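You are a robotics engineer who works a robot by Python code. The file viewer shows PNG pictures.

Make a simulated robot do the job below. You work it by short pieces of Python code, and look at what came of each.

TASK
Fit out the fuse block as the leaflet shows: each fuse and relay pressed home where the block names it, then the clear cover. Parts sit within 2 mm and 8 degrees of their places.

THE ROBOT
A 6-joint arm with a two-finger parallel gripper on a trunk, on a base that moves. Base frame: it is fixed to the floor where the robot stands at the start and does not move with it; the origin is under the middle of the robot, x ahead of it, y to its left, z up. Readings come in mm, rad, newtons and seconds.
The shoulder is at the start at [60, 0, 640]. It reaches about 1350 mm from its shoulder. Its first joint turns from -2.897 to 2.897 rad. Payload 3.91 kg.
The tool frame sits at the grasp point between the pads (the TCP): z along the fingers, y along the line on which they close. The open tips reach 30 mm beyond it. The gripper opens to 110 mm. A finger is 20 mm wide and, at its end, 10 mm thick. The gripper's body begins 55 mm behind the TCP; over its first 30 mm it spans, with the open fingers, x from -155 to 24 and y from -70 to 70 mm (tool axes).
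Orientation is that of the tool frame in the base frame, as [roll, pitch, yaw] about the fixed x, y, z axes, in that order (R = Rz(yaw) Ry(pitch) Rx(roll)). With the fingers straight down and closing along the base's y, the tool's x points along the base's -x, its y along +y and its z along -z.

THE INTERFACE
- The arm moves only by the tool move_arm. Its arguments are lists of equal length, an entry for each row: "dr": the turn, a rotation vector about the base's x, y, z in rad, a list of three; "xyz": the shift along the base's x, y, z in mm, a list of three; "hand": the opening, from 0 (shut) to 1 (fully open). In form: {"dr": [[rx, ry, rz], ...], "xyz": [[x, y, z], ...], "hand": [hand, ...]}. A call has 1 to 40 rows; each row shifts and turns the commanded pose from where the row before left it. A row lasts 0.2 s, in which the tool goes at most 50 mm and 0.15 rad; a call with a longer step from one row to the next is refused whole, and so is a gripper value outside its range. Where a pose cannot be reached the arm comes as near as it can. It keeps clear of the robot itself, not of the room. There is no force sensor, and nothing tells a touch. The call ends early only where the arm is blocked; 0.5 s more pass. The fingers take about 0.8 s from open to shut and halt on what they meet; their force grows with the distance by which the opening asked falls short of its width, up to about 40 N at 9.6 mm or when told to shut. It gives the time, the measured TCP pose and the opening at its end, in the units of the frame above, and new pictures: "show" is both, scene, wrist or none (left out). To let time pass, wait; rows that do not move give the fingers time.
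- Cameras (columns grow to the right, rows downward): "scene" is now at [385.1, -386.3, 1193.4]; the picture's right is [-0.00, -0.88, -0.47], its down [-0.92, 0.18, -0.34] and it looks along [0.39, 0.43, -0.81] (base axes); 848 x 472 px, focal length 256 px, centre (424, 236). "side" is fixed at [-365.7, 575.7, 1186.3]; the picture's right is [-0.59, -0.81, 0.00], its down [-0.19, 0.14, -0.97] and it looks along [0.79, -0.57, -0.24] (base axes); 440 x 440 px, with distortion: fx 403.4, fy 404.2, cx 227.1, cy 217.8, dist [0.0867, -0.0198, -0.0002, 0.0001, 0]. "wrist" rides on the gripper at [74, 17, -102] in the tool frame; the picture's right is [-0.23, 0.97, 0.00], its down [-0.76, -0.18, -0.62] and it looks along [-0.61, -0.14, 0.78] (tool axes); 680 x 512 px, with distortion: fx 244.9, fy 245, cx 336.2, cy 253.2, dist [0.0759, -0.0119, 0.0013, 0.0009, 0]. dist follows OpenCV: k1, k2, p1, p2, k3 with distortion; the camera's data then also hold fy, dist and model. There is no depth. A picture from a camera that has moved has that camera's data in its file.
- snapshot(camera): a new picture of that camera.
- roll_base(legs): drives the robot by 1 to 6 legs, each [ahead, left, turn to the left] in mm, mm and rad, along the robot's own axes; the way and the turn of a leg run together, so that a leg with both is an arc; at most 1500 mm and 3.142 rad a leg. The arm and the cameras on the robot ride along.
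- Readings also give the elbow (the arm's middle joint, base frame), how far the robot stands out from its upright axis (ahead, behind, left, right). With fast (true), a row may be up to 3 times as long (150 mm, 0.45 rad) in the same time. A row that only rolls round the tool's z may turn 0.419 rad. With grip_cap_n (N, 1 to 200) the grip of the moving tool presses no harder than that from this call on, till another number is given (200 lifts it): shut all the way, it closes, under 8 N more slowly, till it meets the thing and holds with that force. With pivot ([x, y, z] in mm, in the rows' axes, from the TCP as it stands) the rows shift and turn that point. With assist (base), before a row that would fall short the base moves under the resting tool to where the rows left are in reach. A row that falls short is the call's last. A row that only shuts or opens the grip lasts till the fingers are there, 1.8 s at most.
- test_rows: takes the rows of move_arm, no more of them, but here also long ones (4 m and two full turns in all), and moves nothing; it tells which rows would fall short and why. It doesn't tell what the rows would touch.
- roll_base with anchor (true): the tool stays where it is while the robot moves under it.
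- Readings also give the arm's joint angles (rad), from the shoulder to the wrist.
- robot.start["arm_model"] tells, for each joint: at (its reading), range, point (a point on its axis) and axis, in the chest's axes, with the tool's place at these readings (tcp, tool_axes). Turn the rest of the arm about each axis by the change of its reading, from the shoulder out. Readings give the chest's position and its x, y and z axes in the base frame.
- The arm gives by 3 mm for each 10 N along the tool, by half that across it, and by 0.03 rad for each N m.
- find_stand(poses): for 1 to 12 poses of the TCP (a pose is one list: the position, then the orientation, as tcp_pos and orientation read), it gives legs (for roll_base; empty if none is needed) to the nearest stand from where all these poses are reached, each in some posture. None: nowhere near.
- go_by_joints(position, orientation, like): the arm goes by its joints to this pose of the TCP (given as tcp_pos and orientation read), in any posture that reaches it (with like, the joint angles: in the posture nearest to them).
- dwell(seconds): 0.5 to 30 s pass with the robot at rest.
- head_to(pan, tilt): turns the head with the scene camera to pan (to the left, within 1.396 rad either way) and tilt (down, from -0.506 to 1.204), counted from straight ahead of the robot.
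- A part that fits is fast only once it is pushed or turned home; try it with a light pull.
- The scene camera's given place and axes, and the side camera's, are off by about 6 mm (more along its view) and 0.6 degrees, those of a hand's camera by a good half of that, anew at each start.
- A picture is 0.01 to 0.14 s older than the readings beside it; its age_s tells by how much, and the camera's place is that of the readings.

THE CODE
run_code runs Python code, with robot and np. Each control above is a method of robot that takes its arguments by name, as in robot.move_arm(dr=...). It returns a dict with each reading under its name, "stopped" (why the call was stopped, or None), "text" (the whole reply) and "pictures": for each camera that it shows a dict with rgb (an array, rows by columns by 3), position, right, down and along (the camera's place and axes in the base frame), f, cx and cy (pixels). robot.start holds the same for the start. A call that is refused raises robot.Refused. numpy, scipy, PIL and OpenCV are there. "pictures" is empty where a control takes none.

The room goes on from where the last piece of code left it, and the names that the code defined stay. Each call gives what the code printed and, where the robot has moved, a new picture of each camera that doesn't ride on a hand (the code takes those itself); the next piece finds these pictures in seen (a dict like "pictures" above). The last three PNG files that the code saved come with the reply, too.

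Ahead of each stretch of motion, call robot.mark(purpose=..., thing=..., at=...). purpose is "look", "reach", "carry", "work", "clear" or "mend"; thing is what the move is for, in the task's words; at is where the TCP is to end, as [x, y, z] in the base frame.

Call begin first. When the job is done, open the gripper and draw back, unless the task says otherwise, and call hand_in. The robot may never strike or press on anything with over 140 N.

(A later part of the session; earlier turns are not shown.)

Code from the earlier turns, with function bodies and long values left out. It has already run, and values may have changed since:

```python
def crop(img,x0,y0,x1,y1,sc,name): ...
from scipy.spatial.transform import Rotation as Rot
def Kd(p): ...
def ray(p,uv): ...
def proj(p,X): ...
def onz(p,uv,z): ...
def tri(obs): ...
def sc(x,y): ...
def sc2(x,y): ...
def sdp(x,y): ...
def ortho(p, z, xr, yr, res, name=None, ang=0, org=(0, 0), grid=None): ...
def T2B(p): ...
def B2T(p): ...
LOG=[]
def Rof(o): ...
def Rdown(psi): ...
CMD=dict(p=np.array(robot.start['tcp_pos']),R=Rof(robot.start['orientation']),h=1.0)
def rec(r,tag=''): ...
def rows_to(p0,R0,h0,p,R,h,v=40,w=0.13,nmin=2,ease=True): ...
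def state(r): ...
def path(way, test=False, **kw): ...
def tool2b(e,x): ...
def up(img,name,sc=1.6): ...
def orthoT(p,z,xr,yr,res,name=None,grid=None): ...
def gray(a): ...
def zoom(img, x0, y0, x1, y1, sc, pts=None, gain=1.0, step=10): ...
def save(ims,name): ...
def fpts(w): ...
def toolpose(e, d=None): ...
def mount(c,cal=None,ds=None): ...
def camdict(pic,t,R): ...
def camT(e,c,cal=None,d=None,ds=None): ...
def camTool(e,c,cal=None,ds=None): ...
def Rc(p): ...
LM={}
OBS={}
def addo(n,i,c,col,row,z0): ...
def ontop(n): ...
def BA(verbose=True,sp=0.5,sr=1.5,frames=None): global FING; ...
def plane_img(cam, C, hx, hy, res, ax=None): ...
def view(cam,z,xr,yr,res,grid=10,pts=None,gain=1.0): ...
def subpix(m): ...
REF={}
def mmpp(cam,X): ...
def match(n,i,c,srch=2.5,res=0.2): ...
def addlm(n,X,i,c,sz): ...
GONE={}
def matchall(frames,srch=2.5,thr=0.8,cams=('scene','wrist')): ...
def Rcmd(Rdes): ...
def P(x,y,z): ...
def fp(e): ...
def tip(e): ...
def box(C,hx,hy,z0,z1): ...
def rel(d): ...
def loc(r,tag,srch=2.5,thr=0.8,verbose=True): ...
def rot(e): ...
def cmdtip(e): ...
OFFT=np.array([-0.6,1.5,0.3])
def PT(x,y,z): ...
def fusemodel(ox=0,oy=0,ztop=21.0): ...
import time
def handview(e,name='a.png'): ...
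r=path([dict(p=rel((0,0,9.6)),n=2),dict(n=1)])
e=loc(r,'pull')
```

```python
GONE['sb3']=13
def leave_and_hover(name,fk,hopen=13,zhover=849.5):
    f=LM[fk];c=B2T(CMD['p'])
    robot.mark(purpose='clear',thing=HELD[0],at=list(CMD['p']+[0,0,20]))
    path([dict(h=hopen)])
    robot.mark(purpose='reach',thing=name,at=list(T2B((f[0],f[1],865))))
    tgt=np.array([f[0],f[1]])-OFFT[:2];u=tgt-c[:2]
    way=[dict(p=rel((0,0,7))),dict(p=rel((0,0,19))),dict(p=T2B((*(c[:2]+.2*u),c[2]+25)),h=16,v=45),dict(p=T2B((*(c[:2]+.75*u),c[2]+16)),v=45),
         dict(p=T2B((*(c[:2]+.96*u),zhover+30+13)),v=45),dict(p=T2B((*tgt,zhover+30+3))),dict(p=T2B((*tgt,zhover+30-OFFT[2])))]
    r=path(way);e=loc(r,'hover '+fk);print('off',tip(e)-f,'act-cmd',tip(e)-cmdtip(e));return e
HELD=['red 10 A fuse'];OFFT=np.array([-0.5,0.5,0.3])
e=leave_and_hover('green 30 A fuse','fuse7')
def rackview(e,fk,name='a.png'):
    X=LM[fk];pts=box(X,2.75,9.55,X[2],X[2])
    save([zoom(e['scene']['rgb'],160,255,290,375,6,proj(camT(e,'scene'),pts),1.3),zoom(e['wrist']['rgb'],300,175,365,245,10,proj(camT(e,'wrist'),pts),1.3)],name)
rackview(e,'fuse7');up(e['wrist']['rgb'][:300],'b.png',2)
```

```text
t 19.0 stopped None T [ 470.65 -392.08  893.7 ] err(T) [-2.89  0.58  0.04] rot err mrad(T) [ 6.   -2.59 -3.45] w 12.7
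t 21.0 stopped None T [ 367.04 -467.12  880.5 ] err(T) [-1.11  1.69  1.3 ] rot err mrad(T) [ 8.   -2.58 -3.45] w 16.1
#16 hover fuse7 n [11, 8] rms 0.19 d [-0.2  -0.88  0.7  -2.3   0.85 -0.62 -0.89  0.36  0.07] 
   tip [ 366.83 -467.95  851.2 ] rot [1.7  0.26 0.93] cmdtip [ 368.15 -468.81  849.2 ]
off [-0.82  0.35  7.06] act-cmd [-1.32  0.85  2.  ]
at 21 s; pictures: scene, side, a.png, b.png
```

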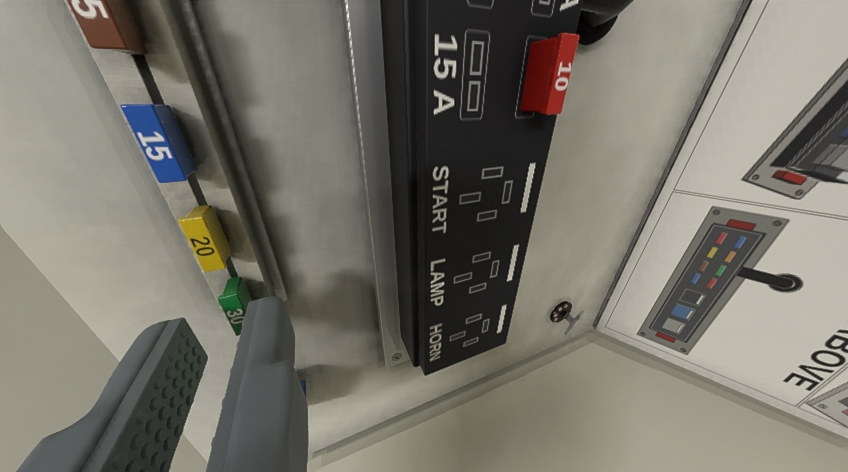

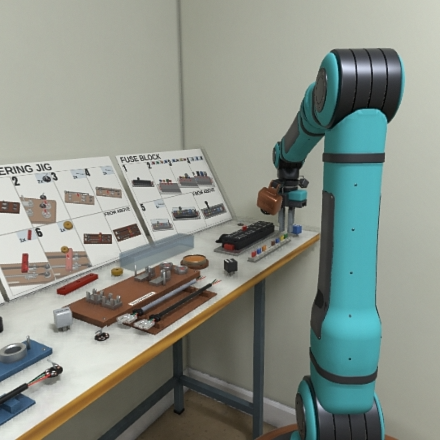

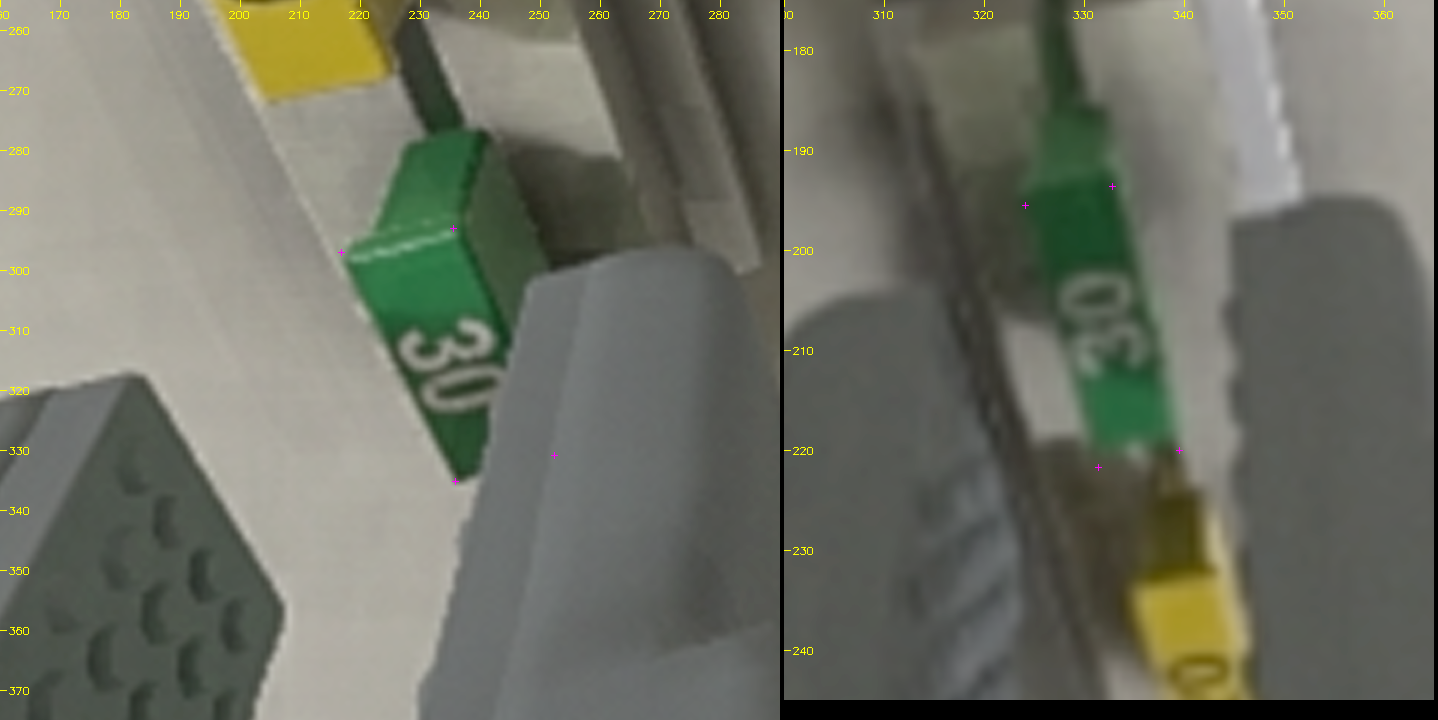

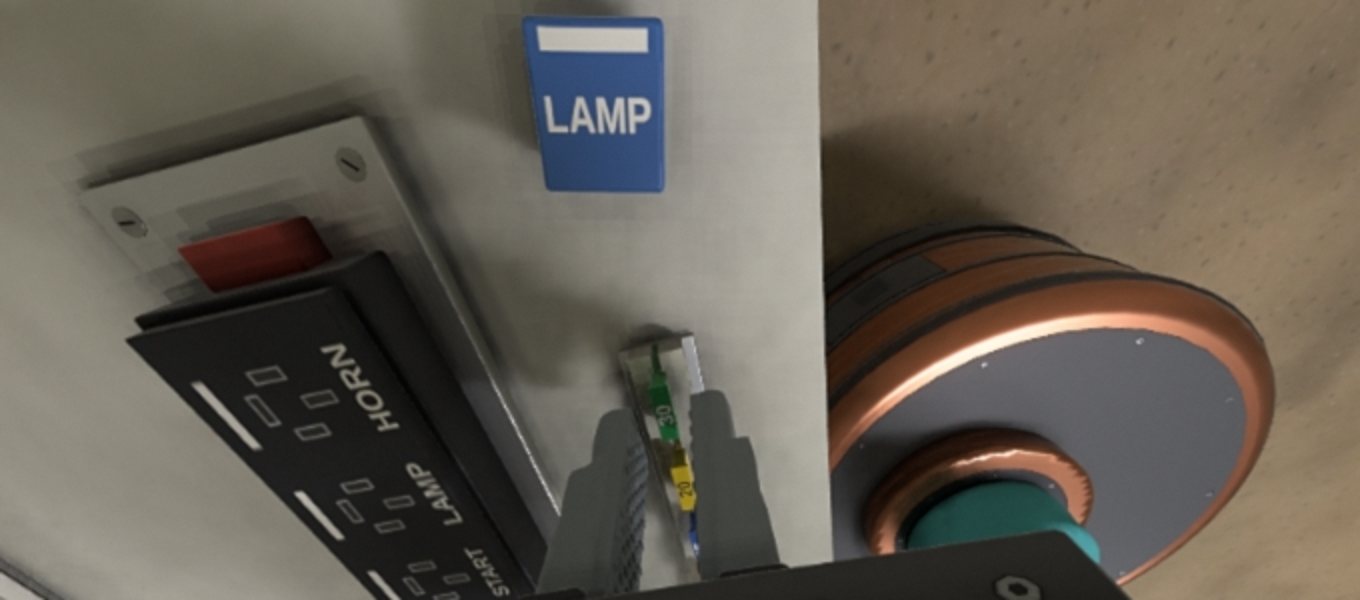

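```python
def prune(keep):
    for k in [k for k in OBS if k[1] not in keep and REF.get(k[0])!=k[1:]]: del OBS[k]
KEEP={0,1,2,3,4,6,7,16}
prune(KEEP);matchall([16],srch=1.5,thr=0.8)
t0=time.time();BA();print(time.time()-t0)
e=LOG[16];print('off',tip(e)-LM['fuse7'])
for k in range(8): print(k,LM['fuse%d'%k])
print({n:LM[n] for n in LM if n[:2] in('sb','sf')})
```

```text
cal {'scene': array([-10.3 ,   0.86, -13.34,  -1.07,   2.87,  -4.16]), 'wrist': array([-0.63,  0.38, -1.43, -1.02,  4.09, -0.98])} fing [ 9.74  0.86 29.83] ztop 859.5438910436585
(0, 'wrist') 6 rms 0.16 [ 0.2  -0.31  0.09 -0.78 -0.87 -2.13 -0.    0.   -0.  ]
(1, 'scene') 9 rms 0.07 [ 0.21 -0.16 -0.1   0.38 -0.47 -1.47  2.73  0.01 -0.03]
(1, 'wrist') 20 rms 0.11 
(2, 'scene') 29 rms 0.06 [-0.38 -0.35  0.21  0.13  0.64  2.22  0.31  0.11 -0.25]
(2, 'wrist') 25 rms 0.07 
(3, 'scene') 27 rms 0.06 [ 0.18  0.53  0.12  0.14 -0.7   0.25 -0.24 -0.    0.07]
(3, 'wrist') 21 rms 0.05 
(4, 'scene') 24 rms 0.08 [ 0.3   1.48  0.02 -0.41 -0.51  0.5  -0.41 -0.22  0.07]
(4, 'wrist') 18 rms 0.07 
(6, 'scene') 11 rms 0.04 [-1.    0.47 -0.42 -1.09 -0.44 -0.11 -0.57 -0.51  0.04]
(6, 'wrist') 9 rms 0.08 
(7, 'scene') 11 rms 0.07 [ 0.41 -0.64 -0.6   0.57  0.26 -0.05 -0.64 -0.    0.05]
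(7, 'wrist') 12 rms 0.07 
(16, 'scene') 11 rms 0.08 [-0.19 -0.43  0.69 -0.66  0.01 -0.11 -0.71  0.69  0.04]
(16, 'wrist') 8 rms 0.12 
finger res [-0.72 -0.53  0.16  0.41 -0.24  0.25  0.53 -0.22 -0.11  0.25  0.22 -0.32 -0.17 -0.44  0.07 -0.16 -0.12 -0.22 -0.56  0.18]
4.224977254867554
off [-0.79  0.4   6.95]
0 [ 366.67 -258.19  844.15]
1 [ 366.83 -288.15  844.28]
2 [ 366.87 -318.17  844.13]
3 [ 367.03 -348.2   844.1 ]
4 [ 367.05 -378.59  844.12]
5 [ 367.18 -408.52  844.09]
6 [ 367.54 -438.09  844.17]
7 [ 367.65 -467.85  844.24]
{'sb0': array([ 472.64, -310.86,  859.59]), 'sf0': array([ 451.62, -310.93,  859.59]), 'sb1': array([ 472.71, -337.91,  859.65]), 'sf1': array([ 451.66, -337.95,  859.69]), 'sb2': array([ 472.81, -364.96,  859.66]), 'sf2': array([ 451.77, -365.01,  859.71]), 'sb3': array([ 472.88, -392.06,  859.65]), 'sf3': array([ 451.93, -391.98,  859.71])}
at 21 s; pictures: none, as the robot has not moved
```

```python
def pick(fk,e):
    f=LM[fk];d=np.r_[f[:2],835.2]-tip(e)
    d[2]=835.2-0.6-cmdtip(e)[2]
    r=path([dict(p=rel(d*[1,1,.45]),h=14),dict(p=rel(d*[1,1,.85]),h=12),dict(p=rel(d),h=11),dict(n=1)])
    e=loc(r,'down '+fk);print('off',tip(e)-f,'act-cmd',tip(e)-cmdtip(e))
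    o=tip(e)-f
    if abs(o[0])>1.0 or abs(o[1])>1.5 or abs(o[2]+8.9)>1.5: return e,False
    r=path([dict(h=0)]);GONE[fk]=len(LOG);e=loc(r,'closed '+fk);print('off',tip(e)-f,'w',r['width'])
    return e,3.5<r['width']<6.5
def carry(name,sk,zh=871.8,oxy=(0,0)):
    s_=LM[sk];c=B2T(CMD['p']);HELD[0]=name
    robot.mark(purpose='carry',thing=name,at=list(T2B((s_[0],s_[1],892.7))))
    tgt=s_[:2]+np.array(oxy)-np.array([-0.5,0.2]);u=tgt-c[:2];L=np.linalg.norm(u);zc=30+887
    way=[dict(p=rel((0,0,5))),dict(p=rel((0,0,20))),dict(p=T2B((*(c[:2]+u*6/L),zc-6))),dict(p=T2B((*(c[:2]+u*(1-30/L)),zc+2)),v=45),
         dict(p=T2B((*(c[:2]+u*(1-6/L)),zc))),dict(p=T2B((*tgt,zc-6))),dict(p=T2B((*tgt,zh+30+2))),dict(p=T2B((*tgt,zh+30-1.3))),dict(n=1)]
    r=path(way);e=loc(r,'over '+sk);print('off',tip(e)-s_,'act-cmd',tip(e)-cmdtip(e));return e
e,ok=pick('fuse7',LOG[16])
if ok:
    e=carry('green 30 A fuse','sb2')
handview(e)
```

```text
t 22.1 stopped None T [ 366.52 -467.89  866.1 ] err(T) [-2.42  1.32  1.5 ] rot err mrad(T) [ 8.99 -0.4  -4.45] w 11.1
#17 down fuse7 n [11, 5] rms 0.09 d [ 0.34 -0.63 -1.   -1.07 -0.15  0.48 -0.42  0.32 -0.02] 
   tip [ 366.81 -468.4   835.1 ] rot [3.93 1.45 1.04] cmdtip [ 368.94 -469.21  834.6 ]
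off [-0.84 -0.55 -9.14] act-cmd [-2.13  0.81  0.5 ]
t 22.6 stopped None T [ 367.02 -467.98  865.9 ] err(T) [-1.92  1.23  1.3 ] rot err mrad(T) [ 8.99 -0.4  -4.45] w 4.8
#18 closed fuse7 n [10, 5] rms 0.09 d [ 0.32 -0.73 -1.15 -0.03  0.33  0.55 -0.63  0.39  0.01] 
   tip [ 367.28 -468.56  834.75] rot [4.97 1.93 1.1 ] cmdtip [ 368.94 -469.21  834.6 ]
off [-0.37 -0.71 -9.49] w 4.8
t 25.1 stopped None T [ 471.86 -364.18  900.3 ] err(T) [-1.45  0.98 -0.2 ] rot err mrad(T) [ 8.99 -0.4  -4.45] w 4.8
#19 over sb2 n [10, 14] rms 0.16 d [ 1.    0.88  0.26 -0.93  0.99  0.36 -0.31  0.08  0.01] 
   tip [ 472.79 -363.18  870.56] rot [4.07 2.58 0.91] cmdtip [ 473.31 -365.16  870.5 ]
off [-0.02  1.78 10.89] act-cmd [-0.52  1.98  0.06]
at 25 s; pictures: scene, side, a.png
```

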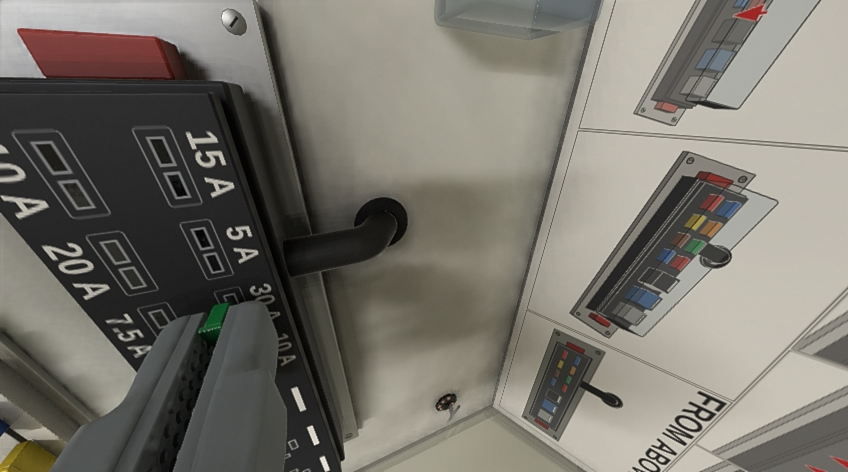

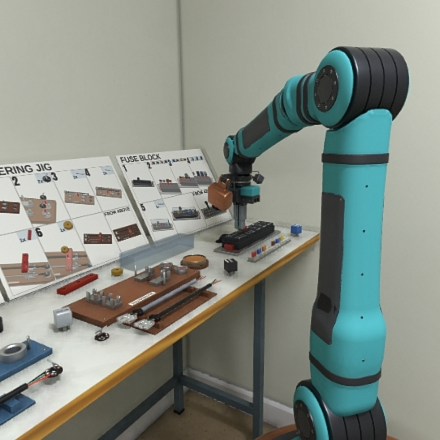

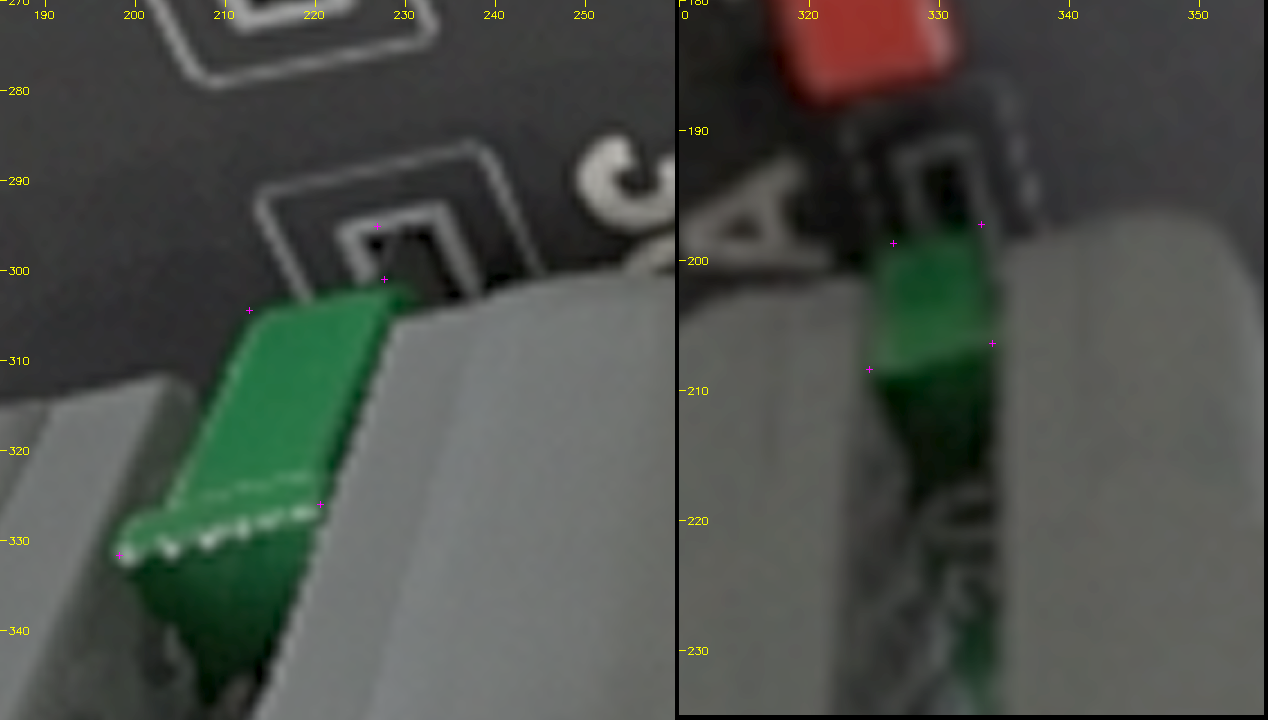

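```python
def fm2(x):  # ox, oy, oz, tilt about tool x (rad), tilt about y
    M=np.array([[a*9.55,b*2.75,0] for a in(-1,1) for b in(-1,1)]+[[a*9.3,b*2.15,12.2] for a in(-1,1) for b in(-1,1)]+[[xx,0,18.7] for xx in(-7.3,-2.1,2.1,7.3)],float)
    return M@Rot.from_rotvec([x[3],x[4] if len(x)>4 else 0,0]).as_matrix().T+[x[0],x[1],21+x[2]]
save([zoom(LOG[i]['scene']['rgb'],195,285,240,337,14,None,2.0,5) for i in(7,19)],'a.png')
save([zoom(LOG[i]['wrist']['rgb'],318,188,342,214,24,None,1.6,5) for i in(7,19)],'b.png')
c=camTool(LOG[19],'scene');X=np.array([-9.3,0,33.]);print((proj(c,X+np.eye(3))-proj(c,X)))
c=camTool(LOG[19],'wrist');X=np.array([9.3,0,33.]);print((proj(c,X+np.eye(3))-proj(c,X)))
```

```text
[[ 1.11  2.23]
 [-3.57  0.81]
 [ 0.75 -1.93]]
[[-0.4  -1.51]
 [ 1.62 -0.35]
 [ 0.03 -0.75]]
at 25 s; pictures: a.png, b.png
```

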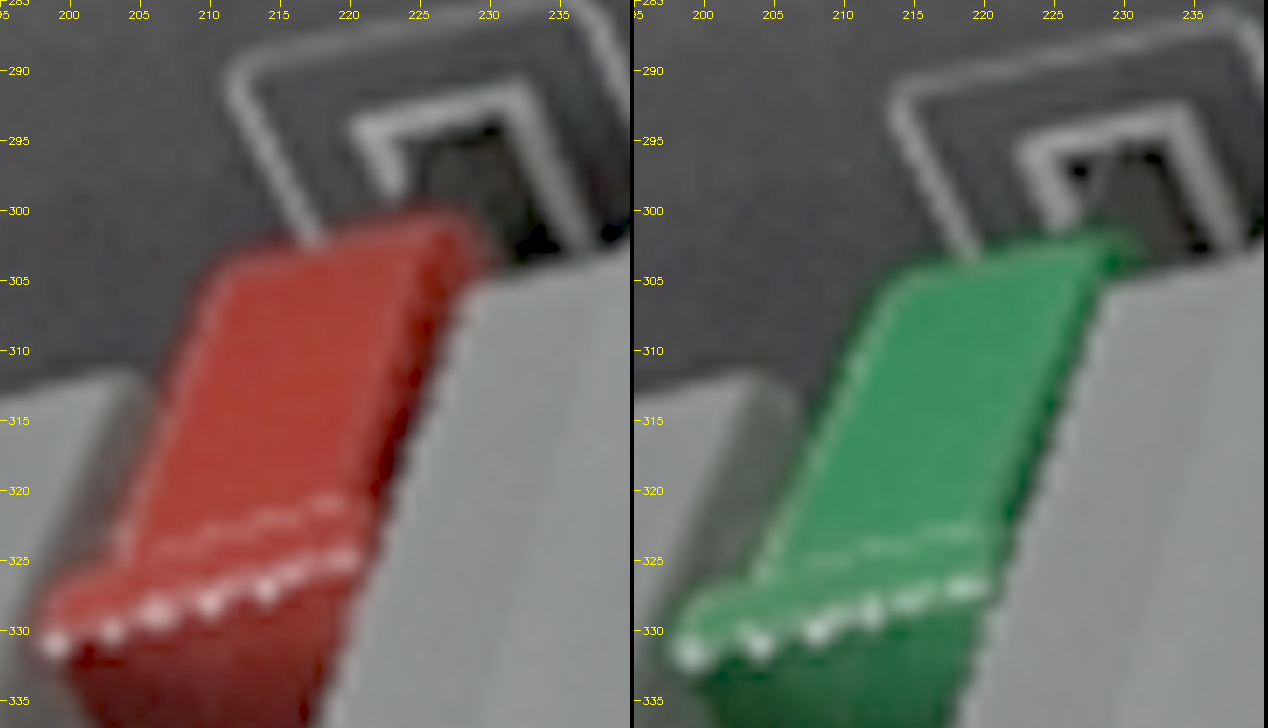

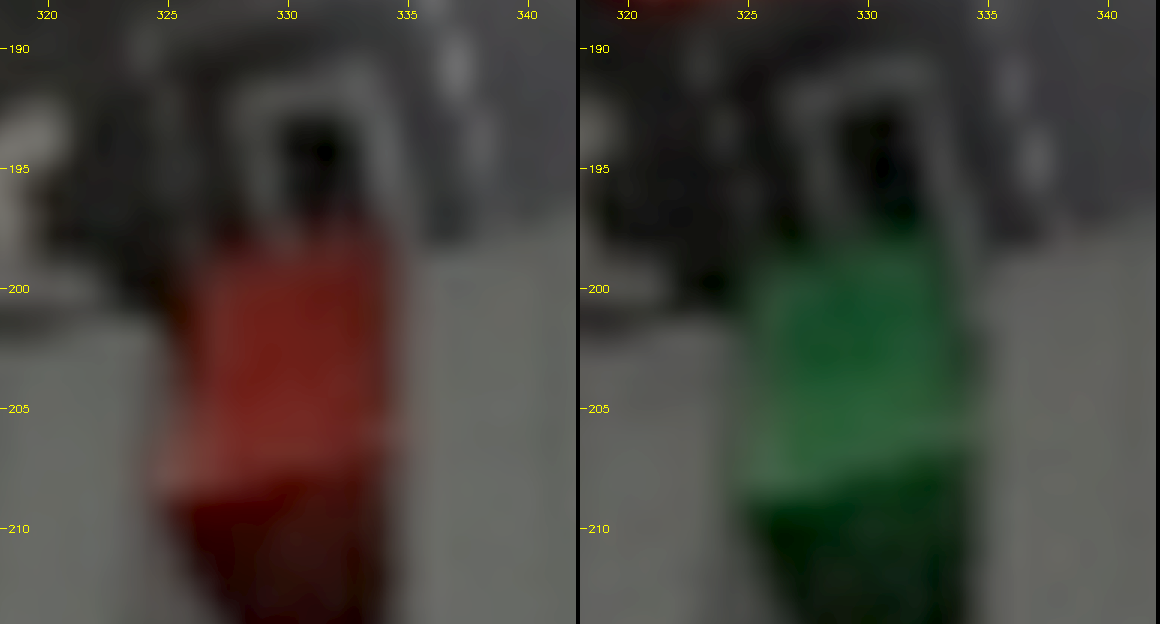

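```python
def align(sk,want,e,tol=(0.35,0.35),it=3):
    for k in range(it):
        d=np.array(want)-(tip(e)-LM[sk])[:2]
        if (abs(d)<tol).all(): return e,True
        r=path([dict(p=rel((*d,0))),dict(n=2)]);e=loc(r,'align '+sk,verbose=False);print('  off',tip(e)-LM[sk],'act-cmd',tip(e)-cmdtip(e),rot(e))
    return e,bool((abs(np.array(want)-(tip(e)-LM[sk])[:2])<np.array(tol)+.15).all())
e,ok=align('sb2',(-0.6,0.3),LOG[-1],it=2);print(ok)
handview(e)
```

```text
t 25.7 stopped None T [ 472.03 -364.57  899.3 ] err(T) [-0.7   2.08 -1.2 ] rot err mrad(T) [10.99 -0.39 -4.45] w 4.8
  off [-0.49  0.19 10.57] act-cmd [-0.42  1.87 -0.27] [4.93 2.78 1.33]
True
at 26 s; pictures: scene, side, a.png
```

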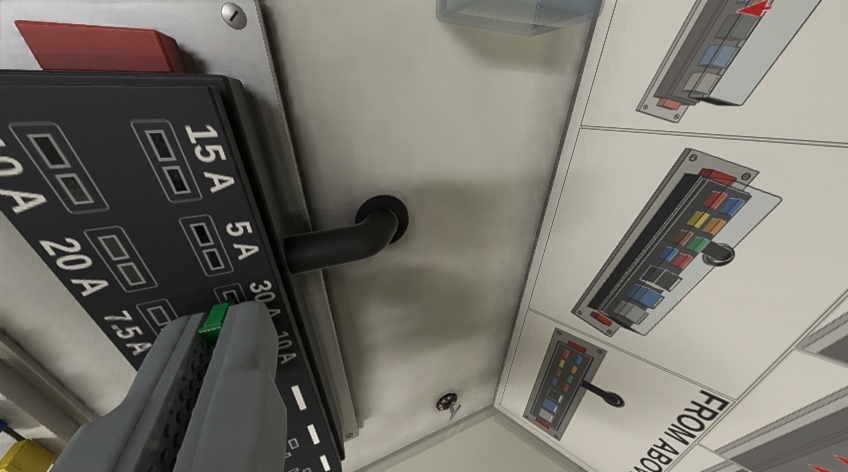

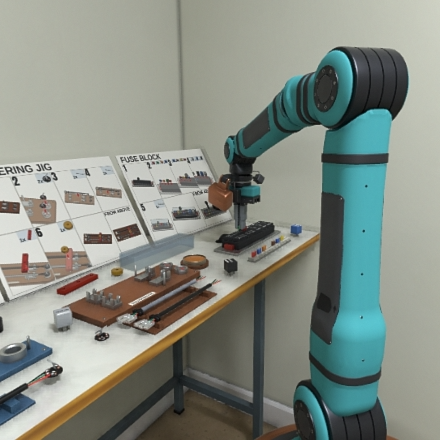

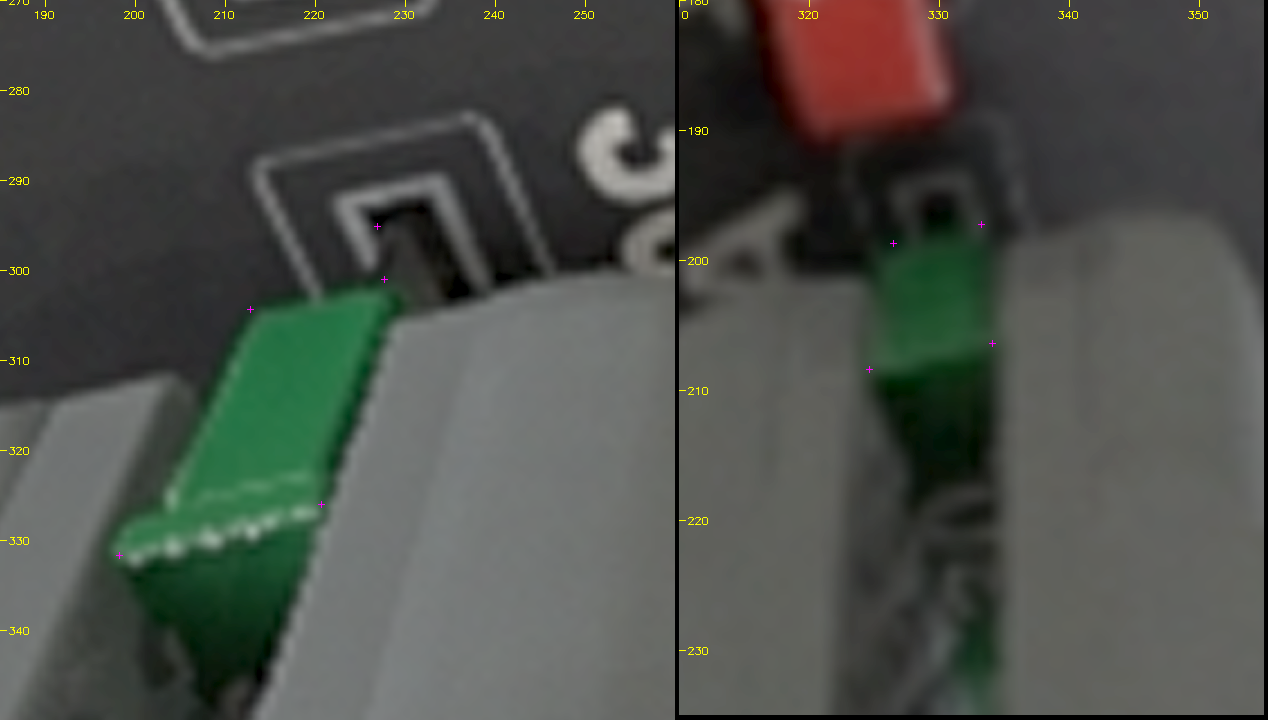

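```python
def insert(sk,e,straight=(0,0)):
    s_=LM[sk];robot.mark(purpose='work',thing=HELD[0],at=list(T2B((s_[0],s_[1],892.7))))
    z0=(tip(e)-s_)[2]
    r=path([dict(p=rel((0,0,-(z0-9.7)-7.5)),n=4),dict(n=1)]);e=loc(r,'in '+sk,verbose=False);o=tip(e)-s_;print('  in: off',o,'act-cmd',tip(e)-cmdtip(e),rot(e))
    GONE[sk]=len(LOG)
    if o[2]>7.2: return e,False
    r=path([dict(p=rel((*straight,-6.5)),n=3),dict(n=1)]);e=loc(r,'home '+sk,verbose=False);o=tip(e)-s_;print('  home: off',o,'act-cmd',tip(e)-cmdtip(e),rot(e))
    return e,o[2]<3.5
e,ok=insert('sb2',LOG[-1],(0.5,0));print(ok)
handview(e)
```

```text
t 26.9 stopped None T [ 471.86 -364.72  896.8 ] err(T) [-0.87  1.93  4.67] rot err mrad(T) [ 5.02 -5.59 -0.45] w 4.8
  in: off [-0.57 -0.46  7.16] act-cmd [-0.49  1.22  4.69] [ 2.61 -4.52  1.97]
t 27.7 stopped None T [ 471.57 -364.92  893.5 ] err(T) [-1.66  1.72  7.87] rot err mrad(T) [ 6.99 -0.4  -3.45] w 4.8
  home: off [-0.34 -0.08  2.85] act-cmd [-0.76  1.6   6.88] [2.04 1.34 1.09]
True
at 28 s; pictures: scene, side, a.png
```

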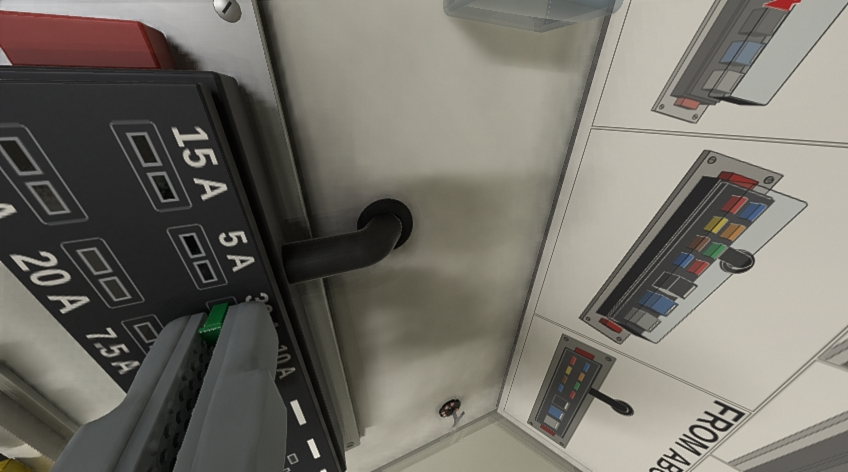

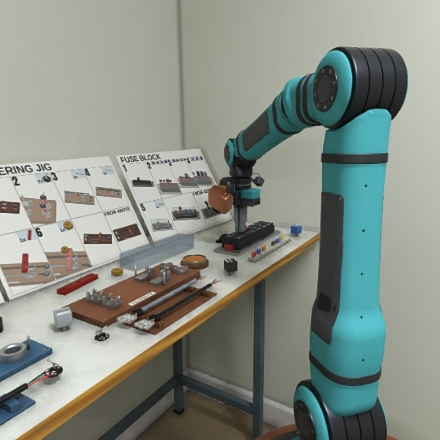

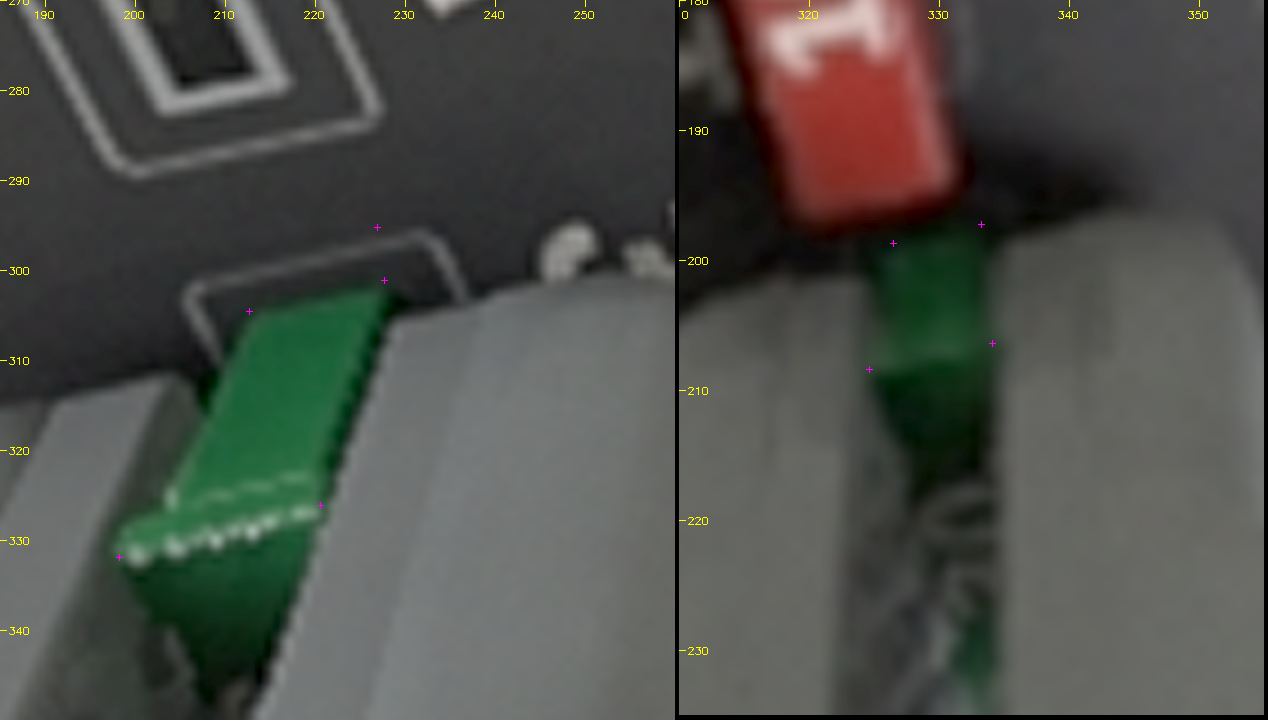

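```python
def leave_and_hover(name,fk,hopen=13,zhover=849.5):
    f=LM[fk];e=LOG[-1]
    robot.mark(purpose='clear',thing=HELD[0],at=list(CMD['p']+[0,0,25]))
    un=(tip(e)-cmdtip(e))[2]-0.3
    path([dict(p=rel((0,0,un)))]+[dict(h=hopen)])
    c=B2T(CMD['p'])
    robot.mark(purpose='reach',thing=name,at=list(T2B((f[0],f[1],865))))
    tgt=np.array([f[0],f[1]])-OFFT[:2];u=tgt-c[:2]
    way=[dict(p=rel((0,0,7))),dict(p=rel((0,0,19))),dict(p=T2B((*(c[:2]+.2*u),c[2]+25)),h=16,v=45),dict(p=T2B((*(c[:2]+.75*u),c[2]+18)),v=45),
         dict(p=T2B((*(c[:2]+.96*u),zhover+30+13)),v=45),dict(p=T2B((*tgt,zhover+30+3))),dict(p=T2B((*tgt,zhover+30-OFFT[2]))),dict(n=1)]
    r=path(way);e=loc(r,'hover '+fk);print('off',tip(e)-f,'act-cmd',tip(e)-cmdtip(e));return e
OFFT=np.array([-0.9,0.8,0.5])
e=leave_and_hover('orange 5 A fuse','fuse2');rackview(e,'fuse2','b.png')
e,ok=pick('fuse2',e)
if ok:
    e=carry('orange 5 A fuse','sb1',oxy=(0,-0.6))
def handview(e,name='a.png',sk=None):
    a=proj(camTool(e,'scene'),fusemodel()[[0,1,4,5,8]]);b=proj(camTool(e,'wrist'),fusemodel()[[2,3,6,7]])
    save([zoom(e['scene']['rgb'],190,283,248,340,13,a,1.9,5),zoom(e['wrist']['rgb'],317,186,343,216,22,b,1.5,5)],name)
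handview(e)
```

```text
t 28.6 stopped None T [ 471.39 -365.39  893.7 ] err(T) [-1.85  1.26  1.49] rot err mrad(T) [ 7.99  1.6  -3.45] w 13.1
t 30.6 stopped None T [ 366.29 -317.32  879.6 ] err(T) [-1.48  1.65  0.6 ] rot err mrad(T) [ 7.99  1.6  -3.45] w 15.9
#23 hover fuse2 n [18, 14] rms 0.09 d [-0.03 -0.94 -0.15  0.22  1.23  0.34  0.3  -0.73 -0.1 ] 
   tip [ 366.11 -318.14  849.45] rot [4.21 4.83 1.89] cmdtip [ 367.77 -318.97  849.  ]
off [-0.76  0.03  5.32] act-cmd [-1.66  0.83  0.45]
t 31.7 stopped None T [ 367.28 -318.9   866.9 ] err(T) [-1.25  0.1   2.3 ] rot err mrad(T) [ 7.98  3.6  -4.45] w 10.9
#24 down fuse2 n [15, 13] rms 0.08 d [-0.41  0.44 -0.92  1.01  0.85  1.1  -0.24 -0.29 -0.01] 
   tip [ 366.67 -318.31  835.98] rot [5.01 6.44 1.67] cmdtip [ 368.53 -319.    834.6 ]
off [-0.2  -0.14 -8.15] act-cmd [-1.86  0.69  1.38]
t 32.2 stopped None T [ 367.04 -319.23  866.8 ] err(T) [-1.49 -0.23  2.2 ] rot err mrad(T) [ 1.98  2.58 -3.46] w 4.9
#25 closed fuse2 n [15, 13] rms 0.08 d [-0.34  0.45 -1.14 -0.38  1.97  0.06 -0.42 -0.15 -0.03] 
   tip [ 366.5  -318.86  835.66] rot [-2.39  6.56  1.61] cmdtip [ 368.53 -319.    834.6 ]
off [-0.37 -0.69 -8.47] w 4.9
t 34.5 stopped None T [ 472.78 -338.1   901.5 ] err(T) [-0.43  0.61  1.  ] rot err mrad(T) [-0.02  3.57 -4.47] w 4.9
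#26 over sb1 n [8, 10] rms 0.17 d [ 0.52  0.48  0.1   0.77  1.95  0.62 -0.33 -0.39 -0.09] 
   tip [ 473.07 -337.72  871.6 ] rot [-3.24  7.54  1.17] cmdtip [ 473.21 -338.71  870.5 ]
off [ 0.36  0.19 11.95] act-cmd [-0.14  0.99  1.1 ]
at 35 s; pictures: scene, side, b.png, a.png
```

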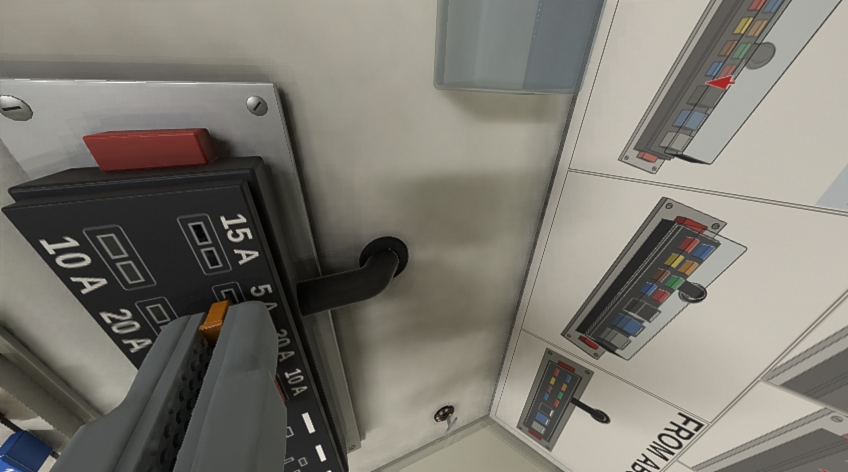

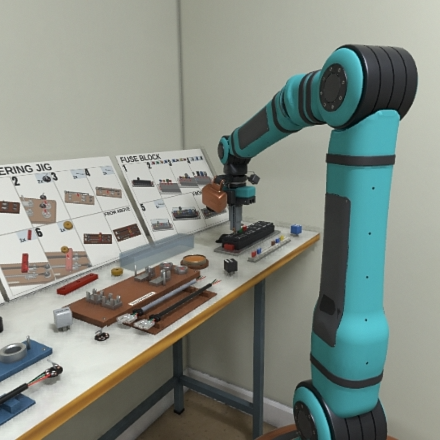

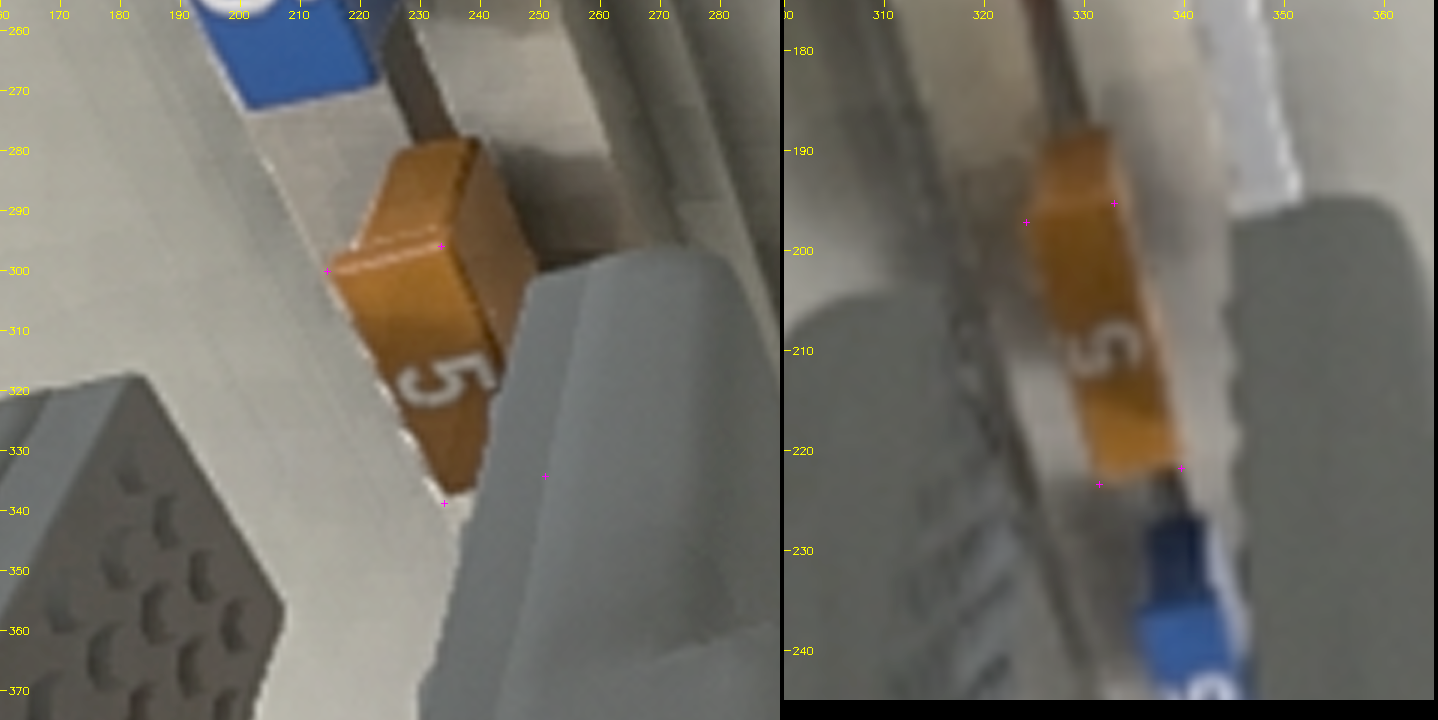

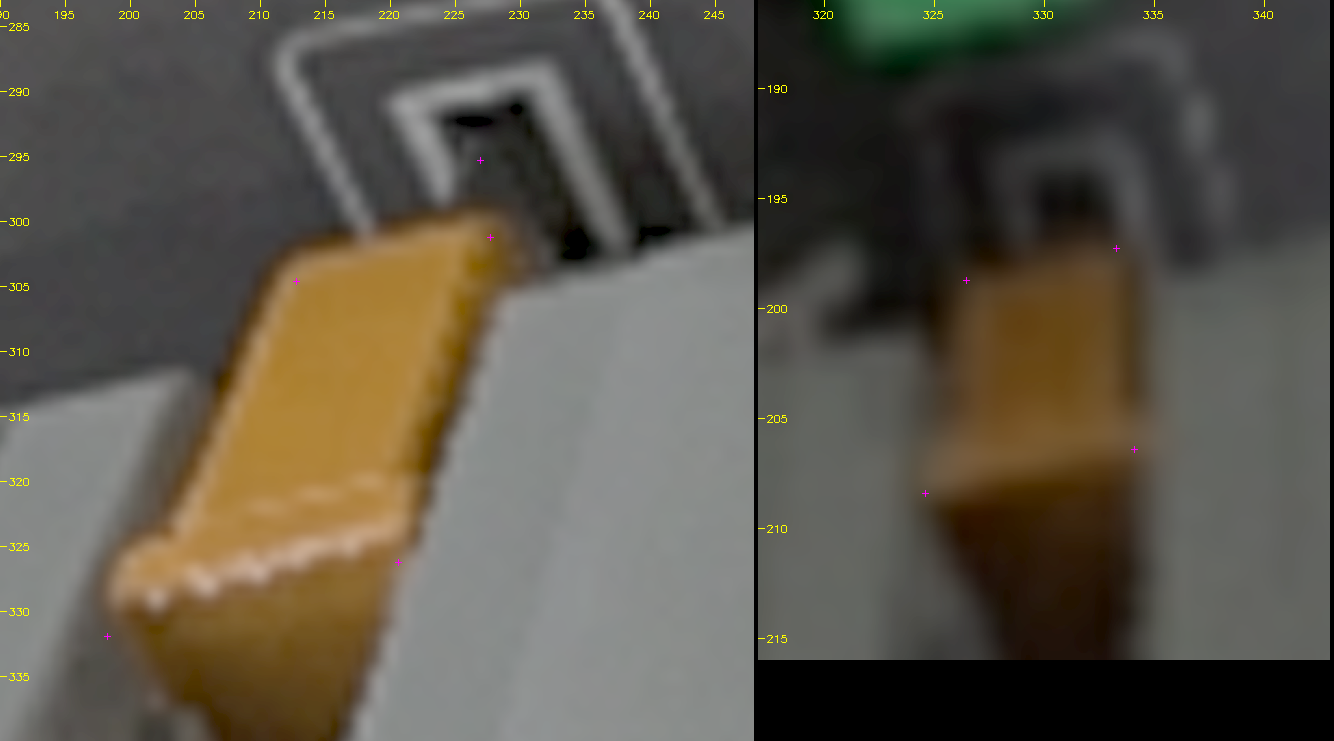

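```python
def insert(sk,e,straight=(0,0),dz=0,pre=(0,0)):
    s_=LM[sk];robot.mark(purpose='work',thing=HELD[0],at=list(T2B((s_[0],s_[1],892.7+dz))))
    z0=(tip(e)-s_)[2]-dz
    r=path([dict(p=rel((*pre,-0.8))),dict(p=rel((*pre,-(z0-9.7)-8)),n=4),dict(n=1)]);e=loc(r,'in '+sk,verbose=False);o=tip(e)-s_;print('  in: off',o,'act-cmd',tip(e)-cmdtip(e),rot(e))
    GONE[sk]=len(LOG)
    if o[2]-dz>7.6: return e,False
    r=path([dict(p=rel((*straight,-6.5)),n=3),dict(n=1)]);e=loc(r,'home '+sk,verbose=False);o=tip(e)-s_;print('  home: off',o,'act-cmd',tip(e)-cmdtip(e),rot(e))
    return e,o[2]-dz<3.5
e,ok=insert('sb1',LOG[-1],dz=0.7,pre=(-0.2,0));print(ok)
handview(e)
```

```text
t 35.8 stopped None T [ 472.18 -336.9   897.5 ] err(T) [-0.83  1.81  6.55] rot err mrad(T) [-2.01  0.57 -2.46] w 4.8
  in: off [0.21 0.23 7.24] act-cmd [-0.09  1.03  5.93] [-4.72  4.11  1.54]
t 37.1 stopped None T [ 472.76 -337.34  893.5 ] err(T) [-0.25  1.37  9.05] rot err mrad(T) [ 6.   -1.41 -3.45] w 4.8
  home: off [0.14 0.04 3.44] act-cmd [-0.16  0.84  8.64] [1.39 1.49 1.51]
True
at 37 s; pictures: scene, side, a.png
```

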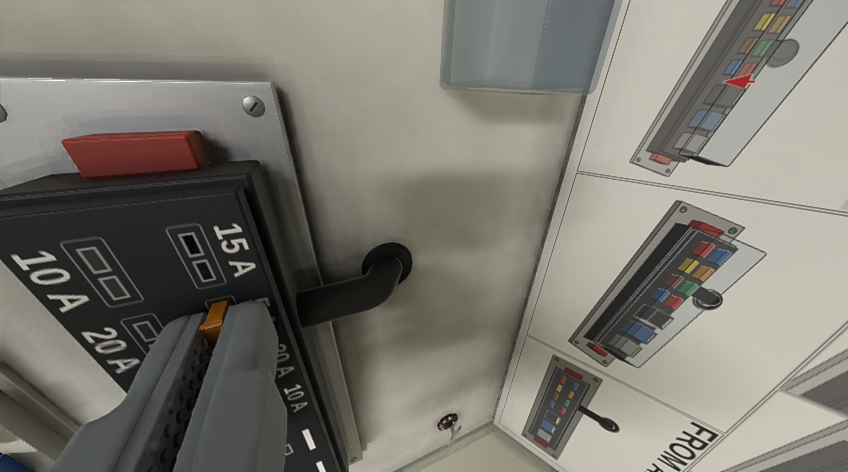

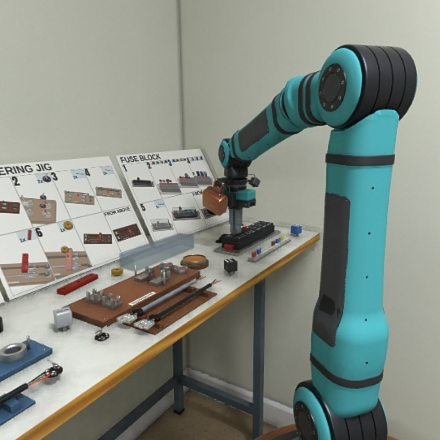

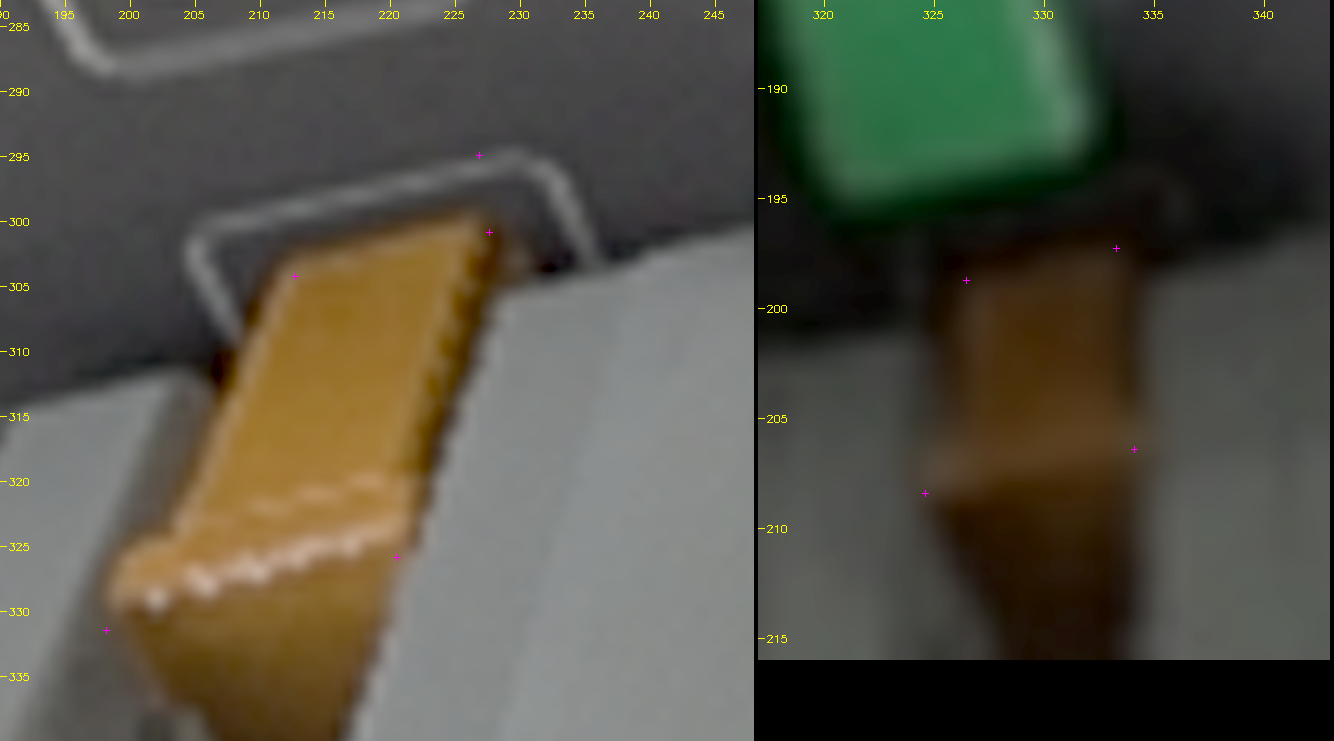

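```python
OFFT=np.array([-1.4,0.8,0.5])
e=leave_and_hover('blue 15 A fuse','fuse1');ih=len(LOG)-1
rackview(e,'fuse1','b.png')
addlm('xscrew1',onz(camT(LOG[26],'scene'),(256.5,105),LM['xscrew0'][2]),26,'scene',(4,4));print(LM['xscrew1'],LM['xscrew0'])
save([view(camT(e,c),871.7,(440,490),(-410,-300),0.16,pts=[LM['sb%d'%k] for k in range(4)]) for c in('scene','wrist')],'c.png')
e,ok=pick('fuse1',e)
if ok:
    e=carry('blue 15 A fuse','sb0',oxy=(0,-0.6))
handview(e)
```

```text
t 38.0 stopped None T [ 471.73 -338.33  893.4 ] err(T) [-1.28  0.38  0.61] rot err mrad(T) [ 7.99  0.6  -3.45] w 13.0
t 40.1 stopped None T [ 368.71 -287.97  878.7 ] err(T) [ 0.49  0.97 -0.3 ] rot err mrad(T) [ 7.99  0.6  -3.45] w 15.8
#29 hover fuse1 n [14, 9] rms 0.08 d [-0.29  1.2   0.19  0.75  1.29  0.58 -0.08 -0.04 -0.11] 
   tip [ 368.31 -286.63  848.9 ] rot [4.75 3.88 2.14] cmdtip [ 368.23 -288.95  849.  ]
off [1.48 1.51 4.61] act-cmd [ 0.08  2.31 -0.1 ]
[ 493.97 -270.37  827.38] [ 429.54 -270.87  827.38]
t 41.6 stopped None T [ 367.59 -290.54  865.  ] err(T) [ 0.85 -0.08  0.4 ] rot err mrad(T) [ 7.99 -0.4  -3.45] w 10.8
#30 down fuse1 n [10, 8] rms 0.09 d [-0.04  0.42  0.31  0.51  2.21  0.8  -0.56 -0.12 -0.09] 
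   tip [ 367.44 -289.98  835.31] rot [4.51 3.81 2.34] cmdtip [ 366.74 -290.46  834.6 ]
off [ 0.62 -1.84 -8.97] act-cmd [0.7  0.47 0.71]
at 42 s; pictures: scene, side, b.png, c.png, a.png
```

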